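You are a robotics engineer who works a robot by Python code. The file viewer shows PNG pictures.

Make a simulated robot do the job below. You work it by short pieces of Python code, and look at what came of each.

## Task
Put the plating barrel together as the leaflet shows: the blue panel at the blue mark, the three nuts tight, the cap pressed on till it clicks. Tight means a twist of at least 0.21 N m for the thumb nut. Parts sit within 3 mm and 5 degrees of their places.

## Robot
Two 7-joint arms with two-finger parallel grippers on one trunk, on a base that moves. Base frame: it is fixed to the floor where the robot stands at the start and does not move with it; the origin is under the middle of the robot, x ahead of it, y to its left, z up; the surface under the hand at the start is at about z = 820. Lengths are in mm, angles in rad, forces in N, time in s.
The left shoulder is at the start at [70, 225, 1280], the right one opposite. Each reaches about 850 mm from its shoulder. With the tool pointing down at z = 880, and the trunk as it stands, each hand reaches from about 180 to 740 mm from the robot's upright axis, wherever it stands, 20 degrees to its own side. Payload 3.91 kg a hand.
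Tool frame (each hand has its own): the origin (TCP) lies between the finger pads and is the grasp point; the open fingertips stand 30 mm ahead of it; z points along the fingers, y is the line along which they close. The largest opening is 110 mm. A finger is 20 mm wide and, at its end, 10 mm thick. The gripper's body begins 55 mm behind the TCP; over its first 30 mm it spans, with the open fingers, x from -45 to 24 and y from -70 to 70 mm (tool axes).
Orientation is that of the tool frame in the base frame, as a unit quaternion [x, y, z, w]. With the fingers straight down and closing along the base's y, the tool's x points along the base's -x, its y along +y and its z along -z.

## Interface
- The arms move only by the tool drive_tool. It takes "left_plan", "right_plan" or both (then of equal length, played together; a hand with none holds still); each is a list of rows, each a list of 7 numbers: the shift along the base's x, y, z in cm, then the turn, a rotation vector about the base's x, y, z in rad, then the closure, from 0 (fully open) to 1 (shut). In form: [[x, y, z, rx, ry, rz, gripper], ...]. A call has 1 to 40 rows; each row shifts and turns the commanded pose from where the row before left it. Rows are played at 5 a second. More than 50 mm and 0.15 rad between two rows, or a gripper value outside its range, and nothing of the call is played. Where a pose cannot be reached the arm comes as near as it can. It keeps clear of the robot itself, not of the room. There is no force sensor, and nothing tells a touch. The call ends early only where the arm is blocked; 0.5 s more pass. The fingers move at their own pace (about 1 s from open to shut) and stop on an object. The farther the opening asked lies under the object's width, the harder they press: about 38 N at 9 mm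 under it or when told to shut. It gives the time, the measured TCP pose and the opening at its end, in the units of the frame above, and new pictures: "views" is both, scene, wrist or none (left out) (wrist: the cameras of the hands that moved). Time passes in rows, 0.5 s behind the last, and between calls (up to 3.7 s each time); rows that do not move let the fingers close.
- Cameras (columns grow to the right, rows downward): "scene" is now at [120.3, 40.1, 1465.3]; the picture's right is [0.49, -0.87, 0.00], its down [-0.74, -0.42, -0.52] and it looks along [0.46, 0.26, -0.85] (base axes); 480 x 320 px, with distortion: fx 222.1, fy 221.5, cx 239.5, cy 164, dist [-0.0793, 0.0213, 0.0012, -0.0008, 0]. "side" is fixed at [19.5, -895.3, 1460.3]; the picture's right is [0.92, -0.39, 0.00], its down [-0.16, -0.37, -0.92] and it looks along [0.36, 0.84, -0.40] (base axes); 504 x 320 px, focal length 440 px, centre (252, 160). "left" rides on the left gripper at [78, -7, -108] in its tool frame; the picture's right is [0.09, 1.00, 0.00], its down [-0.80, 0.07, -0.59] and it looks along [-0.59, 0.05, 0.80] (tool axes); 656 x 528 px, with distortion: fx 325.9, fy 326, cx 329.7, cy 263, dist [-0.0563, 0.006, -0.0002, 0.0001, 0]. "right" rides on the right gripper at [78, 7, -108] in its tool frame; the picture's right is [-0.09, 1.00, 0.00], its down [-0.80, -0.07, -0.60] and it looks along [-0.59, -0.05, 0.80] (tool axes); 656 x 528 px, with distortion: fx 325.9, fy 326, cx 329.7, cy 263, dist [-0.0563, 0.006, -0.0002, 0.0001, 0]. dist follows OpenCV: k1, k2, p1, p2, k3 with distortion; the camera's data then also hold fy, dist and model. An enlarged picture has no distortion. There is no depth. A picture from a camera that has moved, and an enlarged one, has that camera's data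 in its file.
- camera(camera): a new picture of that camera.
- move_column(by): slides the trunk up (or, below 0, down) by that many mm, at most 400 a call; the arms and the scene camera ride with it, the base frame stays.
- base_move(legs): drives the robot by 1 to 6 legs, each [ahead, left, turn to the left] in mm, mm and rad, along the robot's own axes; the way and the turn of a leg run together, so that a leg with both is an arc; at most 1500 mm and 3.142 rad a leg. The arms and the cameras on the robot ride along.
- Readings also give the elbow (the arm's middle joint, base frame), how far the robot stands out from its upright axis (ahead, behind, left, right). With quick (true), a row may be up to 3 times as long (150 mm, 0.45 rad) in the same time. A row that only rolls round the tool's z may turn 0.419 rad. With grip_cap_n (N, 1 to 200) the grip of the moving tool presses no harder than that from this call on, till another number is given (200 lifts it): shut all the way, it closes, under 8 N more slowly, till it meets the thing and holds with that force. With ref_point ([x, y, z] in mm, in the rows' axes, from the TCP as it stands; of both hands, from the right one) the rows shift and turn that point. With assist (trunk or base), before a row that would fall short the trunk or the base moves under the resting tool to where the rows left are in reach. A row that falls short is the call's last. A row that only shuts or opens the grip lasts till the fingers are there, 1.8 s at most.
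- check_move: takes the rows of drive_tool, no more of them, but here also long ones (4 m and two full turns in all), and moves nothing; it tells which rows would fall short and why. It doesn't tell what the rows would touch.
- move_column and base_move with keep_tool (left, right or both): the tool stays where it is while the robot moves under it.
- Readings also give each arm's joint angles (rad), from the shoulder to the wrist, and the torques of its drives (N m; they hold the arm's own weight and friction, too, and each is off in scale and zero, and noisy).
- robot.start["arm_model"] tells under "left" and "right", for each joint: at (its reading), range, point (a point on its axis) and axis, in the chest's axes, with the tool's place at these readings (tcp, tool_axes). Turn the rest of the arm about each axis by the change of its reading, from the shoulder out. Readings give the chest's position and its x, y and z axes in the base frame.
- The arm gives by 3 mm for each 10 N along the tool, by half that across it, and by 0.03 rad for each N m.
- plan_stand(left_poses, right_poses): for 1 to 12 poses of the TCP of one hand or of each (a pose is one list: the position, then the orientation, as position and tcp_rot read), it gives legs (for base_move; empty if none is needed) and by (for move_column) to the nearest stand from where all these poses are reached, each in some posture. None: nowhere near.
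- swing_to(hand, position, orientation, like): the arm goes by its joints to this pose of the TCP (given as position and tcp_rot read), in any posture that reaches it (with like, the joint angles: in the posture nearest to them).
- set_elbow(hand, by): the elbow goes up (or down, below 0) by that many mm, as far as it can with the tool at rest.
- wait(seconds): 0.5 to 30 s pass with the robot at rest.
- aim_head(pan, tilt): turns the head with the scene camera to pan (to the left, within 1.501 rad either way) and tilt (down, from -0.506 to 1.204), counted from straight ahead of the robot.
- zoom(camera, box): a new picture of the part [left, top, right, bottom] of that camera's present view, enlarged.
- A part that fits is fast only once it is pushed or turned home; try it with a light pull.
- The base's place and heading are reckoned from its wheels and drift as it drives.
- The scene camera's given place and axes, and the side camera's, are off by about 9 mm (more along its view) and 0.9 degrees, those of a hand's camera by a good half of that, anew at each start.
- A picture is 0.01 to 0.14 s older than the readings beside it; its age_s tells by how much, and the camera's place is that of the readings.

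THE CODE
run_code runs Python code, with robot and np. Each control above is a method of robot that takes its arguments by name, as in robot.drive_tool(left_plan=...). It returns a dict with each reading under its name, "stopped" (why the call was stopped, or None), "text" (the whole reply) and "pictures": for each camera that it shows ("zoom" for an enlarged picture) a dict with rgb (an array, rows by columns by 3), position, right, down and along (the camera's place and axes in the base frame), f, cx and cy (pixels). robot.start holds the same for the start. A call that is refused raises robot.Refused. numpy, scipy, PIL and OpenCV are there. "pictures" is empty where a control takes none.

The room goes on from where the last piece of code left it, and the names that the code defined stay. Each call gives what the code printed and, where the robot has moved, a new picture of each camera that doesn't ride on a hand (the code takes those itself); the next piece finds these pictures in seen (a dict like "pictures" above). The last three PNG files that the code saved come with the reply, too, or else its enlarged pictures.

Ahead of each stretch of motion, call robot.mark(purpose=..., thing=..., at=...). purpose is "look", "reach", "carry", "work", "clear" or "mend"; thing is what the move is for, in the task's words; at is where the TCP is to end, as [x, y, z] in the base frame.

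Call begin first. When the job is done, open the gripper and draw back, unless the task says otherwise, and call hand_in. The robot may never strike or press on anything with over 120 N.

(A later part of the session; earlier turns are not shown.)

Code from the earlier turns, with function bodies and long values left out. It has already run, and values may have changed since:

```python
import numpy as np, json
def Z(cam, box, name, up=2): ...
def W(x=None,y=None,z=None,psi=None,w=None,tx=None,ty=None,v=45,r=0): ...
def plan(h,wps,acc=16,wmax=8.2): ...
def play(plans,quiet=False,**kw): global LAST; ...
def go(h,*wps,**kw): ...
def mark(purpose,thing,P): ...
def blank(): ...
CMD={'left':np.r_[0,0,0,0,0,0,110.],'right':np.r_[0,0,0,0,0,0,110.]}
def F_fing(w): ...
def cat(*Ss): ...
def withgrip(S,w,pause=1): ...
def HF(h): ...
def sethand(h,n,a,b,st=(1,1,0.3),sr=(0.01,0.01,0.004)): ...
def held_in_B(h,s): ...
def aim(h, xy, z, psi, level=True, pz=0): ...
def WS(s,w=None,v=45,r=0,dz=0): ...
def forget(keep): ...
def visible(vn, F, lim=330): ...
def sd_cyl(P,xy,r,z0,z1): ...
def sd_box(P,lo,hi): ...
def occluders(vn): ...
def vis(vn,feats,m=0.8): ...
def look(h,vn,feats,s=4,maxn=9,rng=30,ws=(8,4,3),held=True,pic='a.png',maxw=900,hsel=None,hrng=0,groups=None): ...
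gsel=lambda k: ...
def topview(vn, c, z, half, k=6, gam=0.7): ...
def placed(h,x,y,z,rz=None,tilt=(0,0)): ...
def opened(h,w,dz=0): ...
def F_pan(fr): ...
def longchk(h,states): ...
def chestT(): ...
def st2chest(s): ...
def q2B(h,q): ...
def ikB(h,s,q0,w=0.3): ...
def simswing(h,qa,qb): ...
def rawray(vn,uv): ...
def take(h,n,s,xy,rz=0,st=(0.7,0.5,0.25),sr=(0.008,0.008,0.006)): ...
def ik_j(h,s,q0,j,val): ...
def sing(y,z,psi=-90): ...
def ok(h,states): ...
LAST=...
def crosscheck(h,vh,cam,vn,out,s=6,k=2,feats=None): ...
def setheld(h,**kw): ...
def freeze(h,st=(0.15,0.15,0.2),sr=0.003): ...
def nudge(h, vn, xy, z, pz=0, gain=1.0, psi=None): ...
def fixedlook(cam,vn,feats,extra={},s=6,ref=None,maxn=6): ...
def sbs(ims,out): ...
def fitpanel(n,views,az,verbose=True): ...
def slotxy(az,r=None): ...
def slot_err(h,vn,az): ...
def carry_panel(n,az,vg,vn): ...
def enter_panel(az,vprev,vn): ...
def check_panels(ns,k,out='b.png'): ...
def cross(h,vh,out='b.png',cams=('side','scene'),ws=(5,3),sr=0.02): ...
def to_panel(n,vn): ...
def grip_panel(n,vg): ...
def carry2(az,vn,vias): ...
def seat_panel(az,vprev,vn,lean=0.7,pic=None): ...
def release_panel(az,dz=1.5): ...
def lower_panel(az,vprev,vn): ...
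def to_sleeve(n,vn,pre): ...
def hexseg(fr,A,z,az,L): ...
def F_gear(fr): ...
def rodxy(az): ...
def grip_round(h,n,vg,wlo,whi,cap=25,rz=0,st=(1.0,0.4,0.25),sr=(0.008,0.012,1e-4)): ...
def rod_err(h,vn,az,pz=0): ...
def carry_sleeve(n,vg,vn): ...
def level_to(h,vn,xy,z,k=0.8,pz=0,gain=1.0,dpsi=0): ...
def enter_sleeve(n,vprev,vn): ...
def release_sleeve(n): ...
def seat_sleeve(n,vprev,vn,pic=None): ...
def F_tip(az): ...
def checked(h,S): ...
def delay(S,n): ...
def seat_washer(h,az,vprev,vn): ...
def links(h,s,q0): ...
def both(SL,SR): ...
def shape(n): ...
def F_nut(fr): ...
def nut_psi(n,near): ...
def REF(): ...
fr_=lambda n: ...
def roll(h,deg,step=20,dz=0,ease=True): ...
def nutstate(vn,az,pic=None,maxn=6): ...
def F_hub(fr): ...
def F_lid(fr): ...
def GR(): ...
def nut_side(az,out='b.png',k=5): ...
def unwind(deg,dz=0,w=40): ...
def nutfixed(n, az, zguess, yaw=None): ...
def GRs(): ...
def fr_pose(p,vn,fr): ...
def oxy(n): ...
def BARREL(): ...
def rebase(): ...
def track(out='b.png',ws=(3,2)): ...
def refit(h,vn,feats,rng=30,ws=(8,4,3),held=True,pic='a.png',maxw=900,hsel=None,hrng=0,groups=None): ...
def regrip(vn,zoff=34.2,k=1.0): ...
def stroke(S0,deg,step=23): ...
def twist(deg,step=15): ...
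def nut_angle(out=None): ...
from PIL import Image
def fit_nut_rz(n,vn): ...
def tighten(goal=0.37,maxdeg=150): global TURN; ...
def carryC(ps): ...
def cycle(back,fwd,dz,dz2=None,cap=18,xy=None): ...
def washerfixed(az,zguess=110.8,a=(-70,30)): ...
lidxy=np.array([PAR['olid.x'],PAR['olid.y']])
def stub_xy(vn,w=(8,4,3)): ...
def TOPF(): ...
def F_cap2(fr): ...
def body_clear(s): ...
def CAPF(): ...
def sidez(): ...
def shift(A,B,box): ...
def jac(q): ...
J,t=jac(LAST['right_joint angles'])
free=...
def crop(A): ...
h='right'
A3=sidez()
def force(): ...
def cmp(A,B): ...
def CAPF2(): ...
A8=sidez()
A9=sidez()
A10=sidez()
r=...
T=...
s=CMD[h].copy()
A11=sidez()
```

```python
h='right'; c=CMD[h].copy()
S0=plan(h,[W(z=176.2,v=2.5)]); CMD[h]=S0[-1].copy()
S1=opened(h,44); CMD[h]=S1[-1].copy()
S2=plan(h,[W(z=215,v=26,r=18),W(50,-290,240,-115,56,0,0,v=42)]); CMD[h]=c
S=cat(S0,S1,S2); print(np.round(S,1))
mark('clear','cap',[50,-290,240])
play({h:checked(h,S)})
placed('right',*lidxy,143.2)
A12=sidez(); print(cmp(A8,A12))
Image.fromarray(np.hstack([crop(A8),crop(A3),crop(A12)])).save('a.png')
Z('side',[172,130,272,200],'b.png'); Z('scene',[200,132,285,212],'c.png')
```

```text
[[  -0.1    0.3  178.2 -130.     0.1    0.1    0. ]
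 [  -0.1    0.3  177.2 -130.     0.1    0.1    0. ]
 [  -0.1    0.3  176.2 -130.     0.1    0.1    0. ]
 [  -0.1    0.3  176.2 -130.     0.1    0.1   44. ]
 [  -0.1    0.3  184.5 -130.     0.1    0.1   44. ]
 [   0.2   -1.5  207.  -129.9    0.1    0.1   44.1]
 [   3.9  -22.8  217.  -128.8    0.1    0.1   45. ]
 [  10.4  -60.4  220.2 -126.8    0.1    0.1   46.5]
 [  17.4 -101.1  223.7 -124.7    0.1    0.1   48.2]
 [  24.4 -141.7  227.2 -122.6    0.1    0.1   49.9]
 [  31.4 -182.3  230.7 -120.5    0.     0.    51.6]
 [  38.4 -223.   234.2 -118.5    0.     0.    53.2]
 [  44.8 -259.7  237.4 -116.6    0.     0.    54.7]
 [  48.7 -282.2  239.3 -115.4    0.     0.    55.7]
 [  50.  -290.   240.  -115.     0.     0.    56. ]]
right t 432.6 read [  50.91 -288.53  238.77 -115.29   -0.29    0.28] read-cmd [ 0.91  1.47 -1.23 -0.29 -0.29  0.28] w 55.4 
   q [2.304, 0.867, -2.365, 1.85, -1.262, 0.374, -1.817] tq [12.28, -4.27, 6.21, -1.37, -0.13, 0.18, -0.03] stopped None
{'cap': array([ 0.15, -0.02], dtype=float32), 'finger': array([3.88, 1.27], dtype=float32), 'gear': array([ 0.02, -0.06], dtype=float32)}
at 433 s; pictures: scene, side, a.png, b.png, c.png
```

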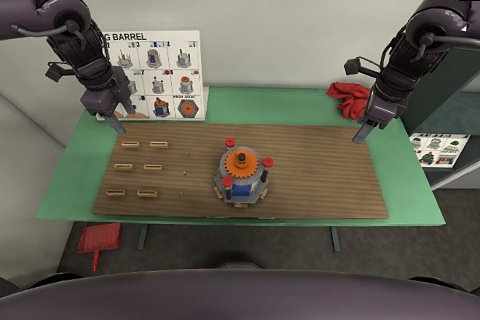

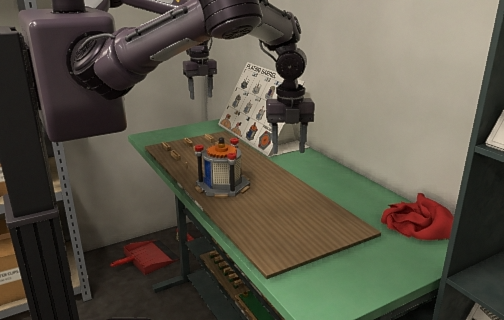

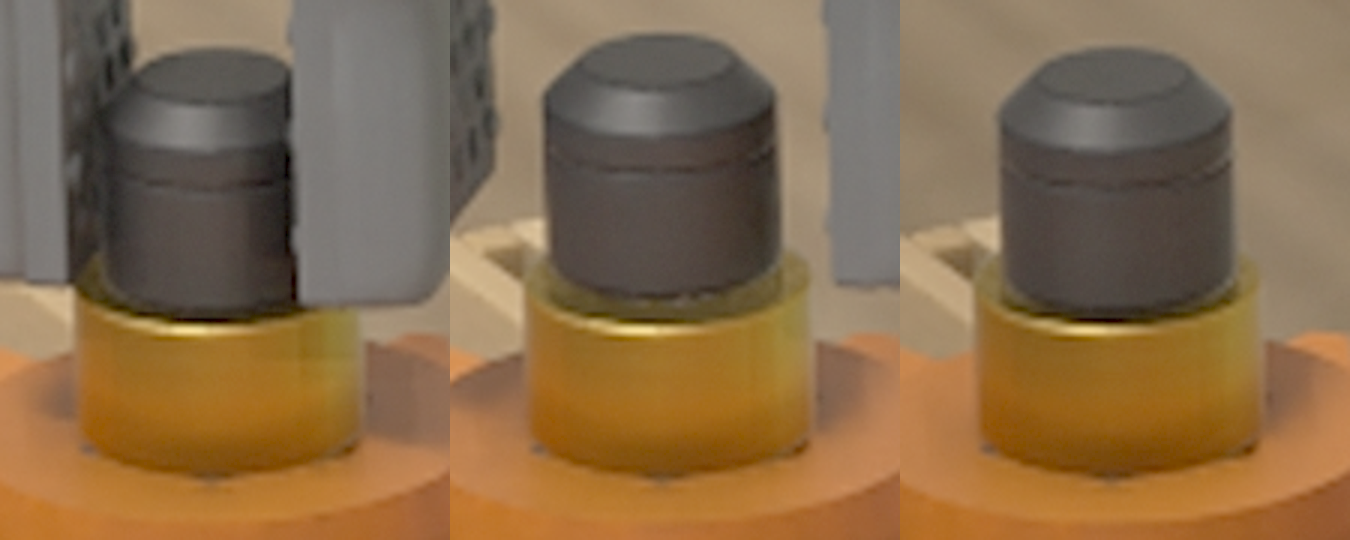

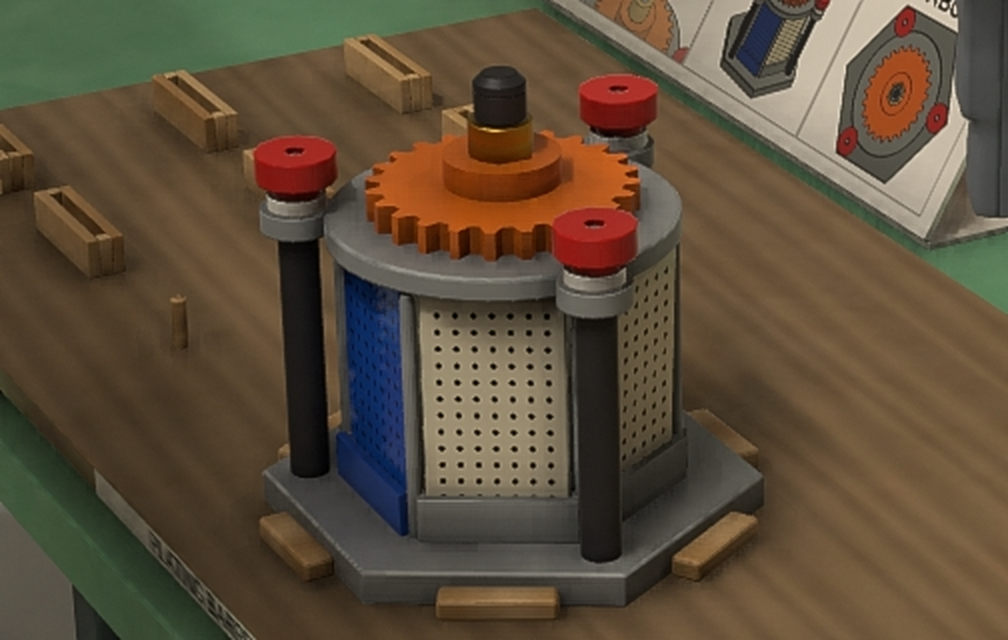

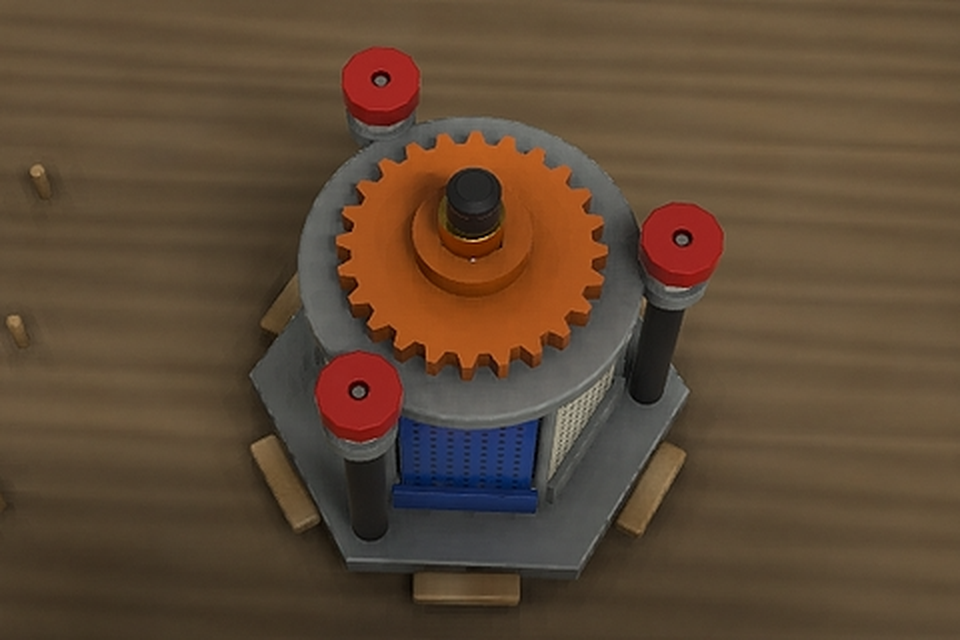

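```python
ims=[]
for n,az in(('nutA',30),('nutB',270),('nutC',150)):
    nutfixed(n,az,115.8); washerfixed(az,a=(-60,60)); ims.append(nut_side(az))
Image.fromarray(np.hstack(ims)).save('a.png')
Z('side',[185,155,255,200],'b.png'); Z('scene',[40,20,440,240],'c.png')
print(LAST['left_grip_width'], LAST['right_grip_width'])
```

```text
side: nut foot 115.86 Dp x_o:20/-0.1/0.1 x_h:16/0.5/0.5 x_b:20/0.3/0.3 x_t:20/-0.3/0.3
side: washer foot 111.07 Dp x_t:16/0.2/0.2 x_b:14/-1.3/1.4
side: nut foot 115.60 Dp x_o:20/0.4/0.4 x_h:16/0.4/0.4 x_b:20/0.6/0.6 x_t:20/-0.5/0.6
side: washer foot 111.22 Dp x_t:16/0.2/0.2 x_b:16/-0.2/0.2
side: nut foot 115.83 Dp x_o:20/-0.1/0.2 x_h:16/0.4/0.4 x_b:20/0.3/0.3 x_t:19/-0.3/0.3
side: washer foot 111.08 Dp x_t:16/0.2/0.2 x_b:14/-0.2/0.2
55.5 55.4
at 433 s; pictures: a.png, b.png, c.png
```

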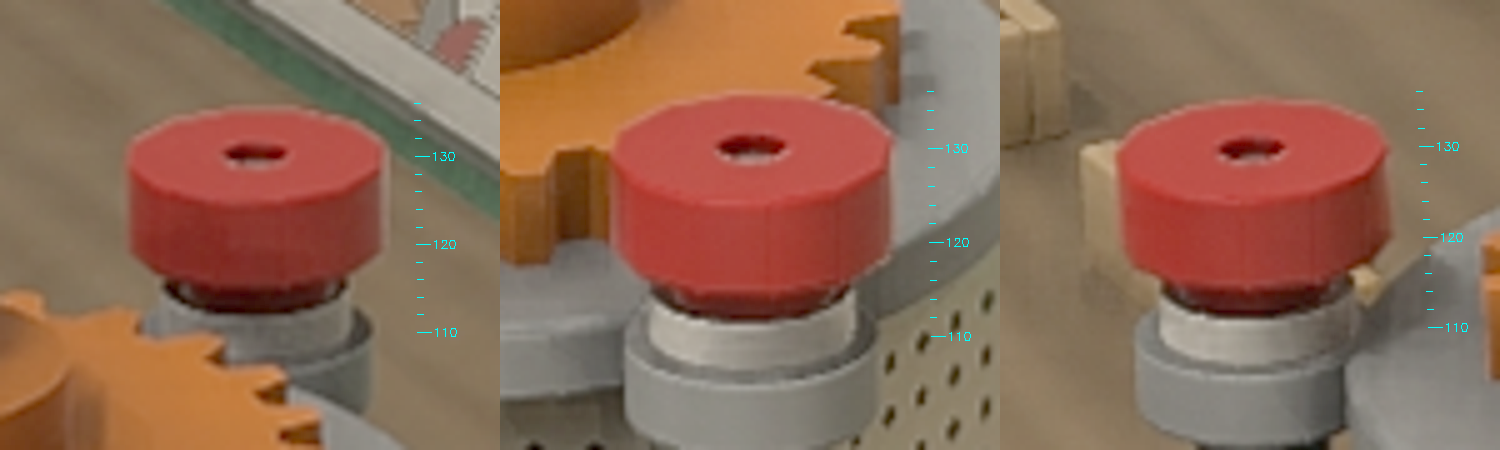

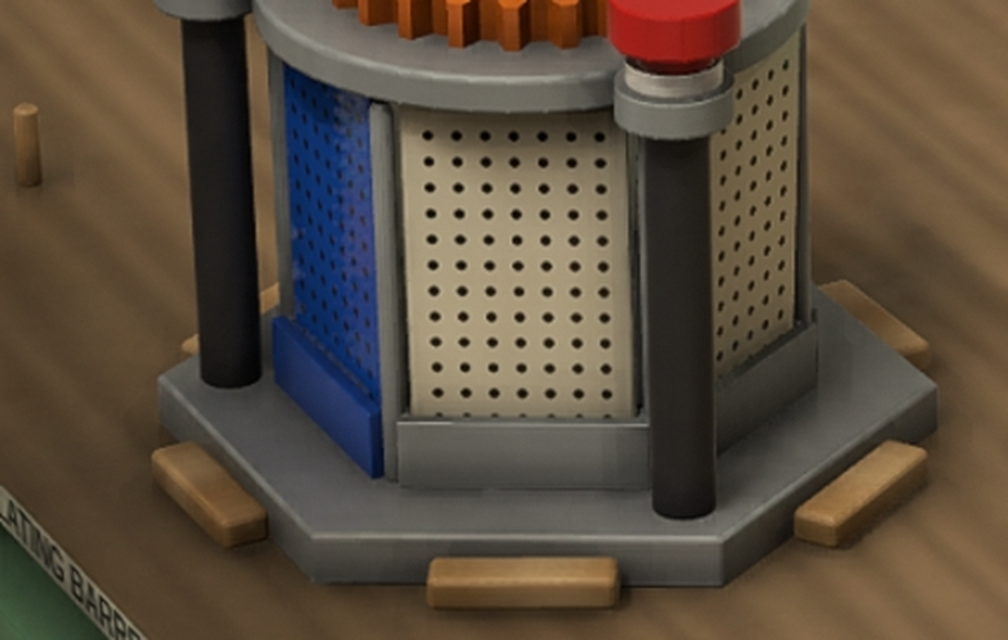

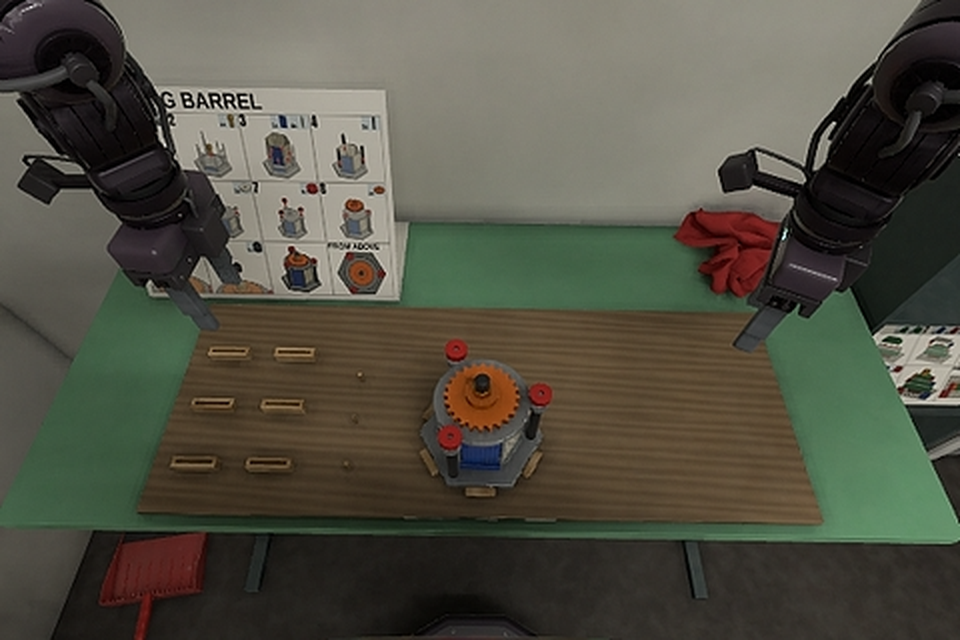

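Request:
hand_in()

```text
Handed in.
```

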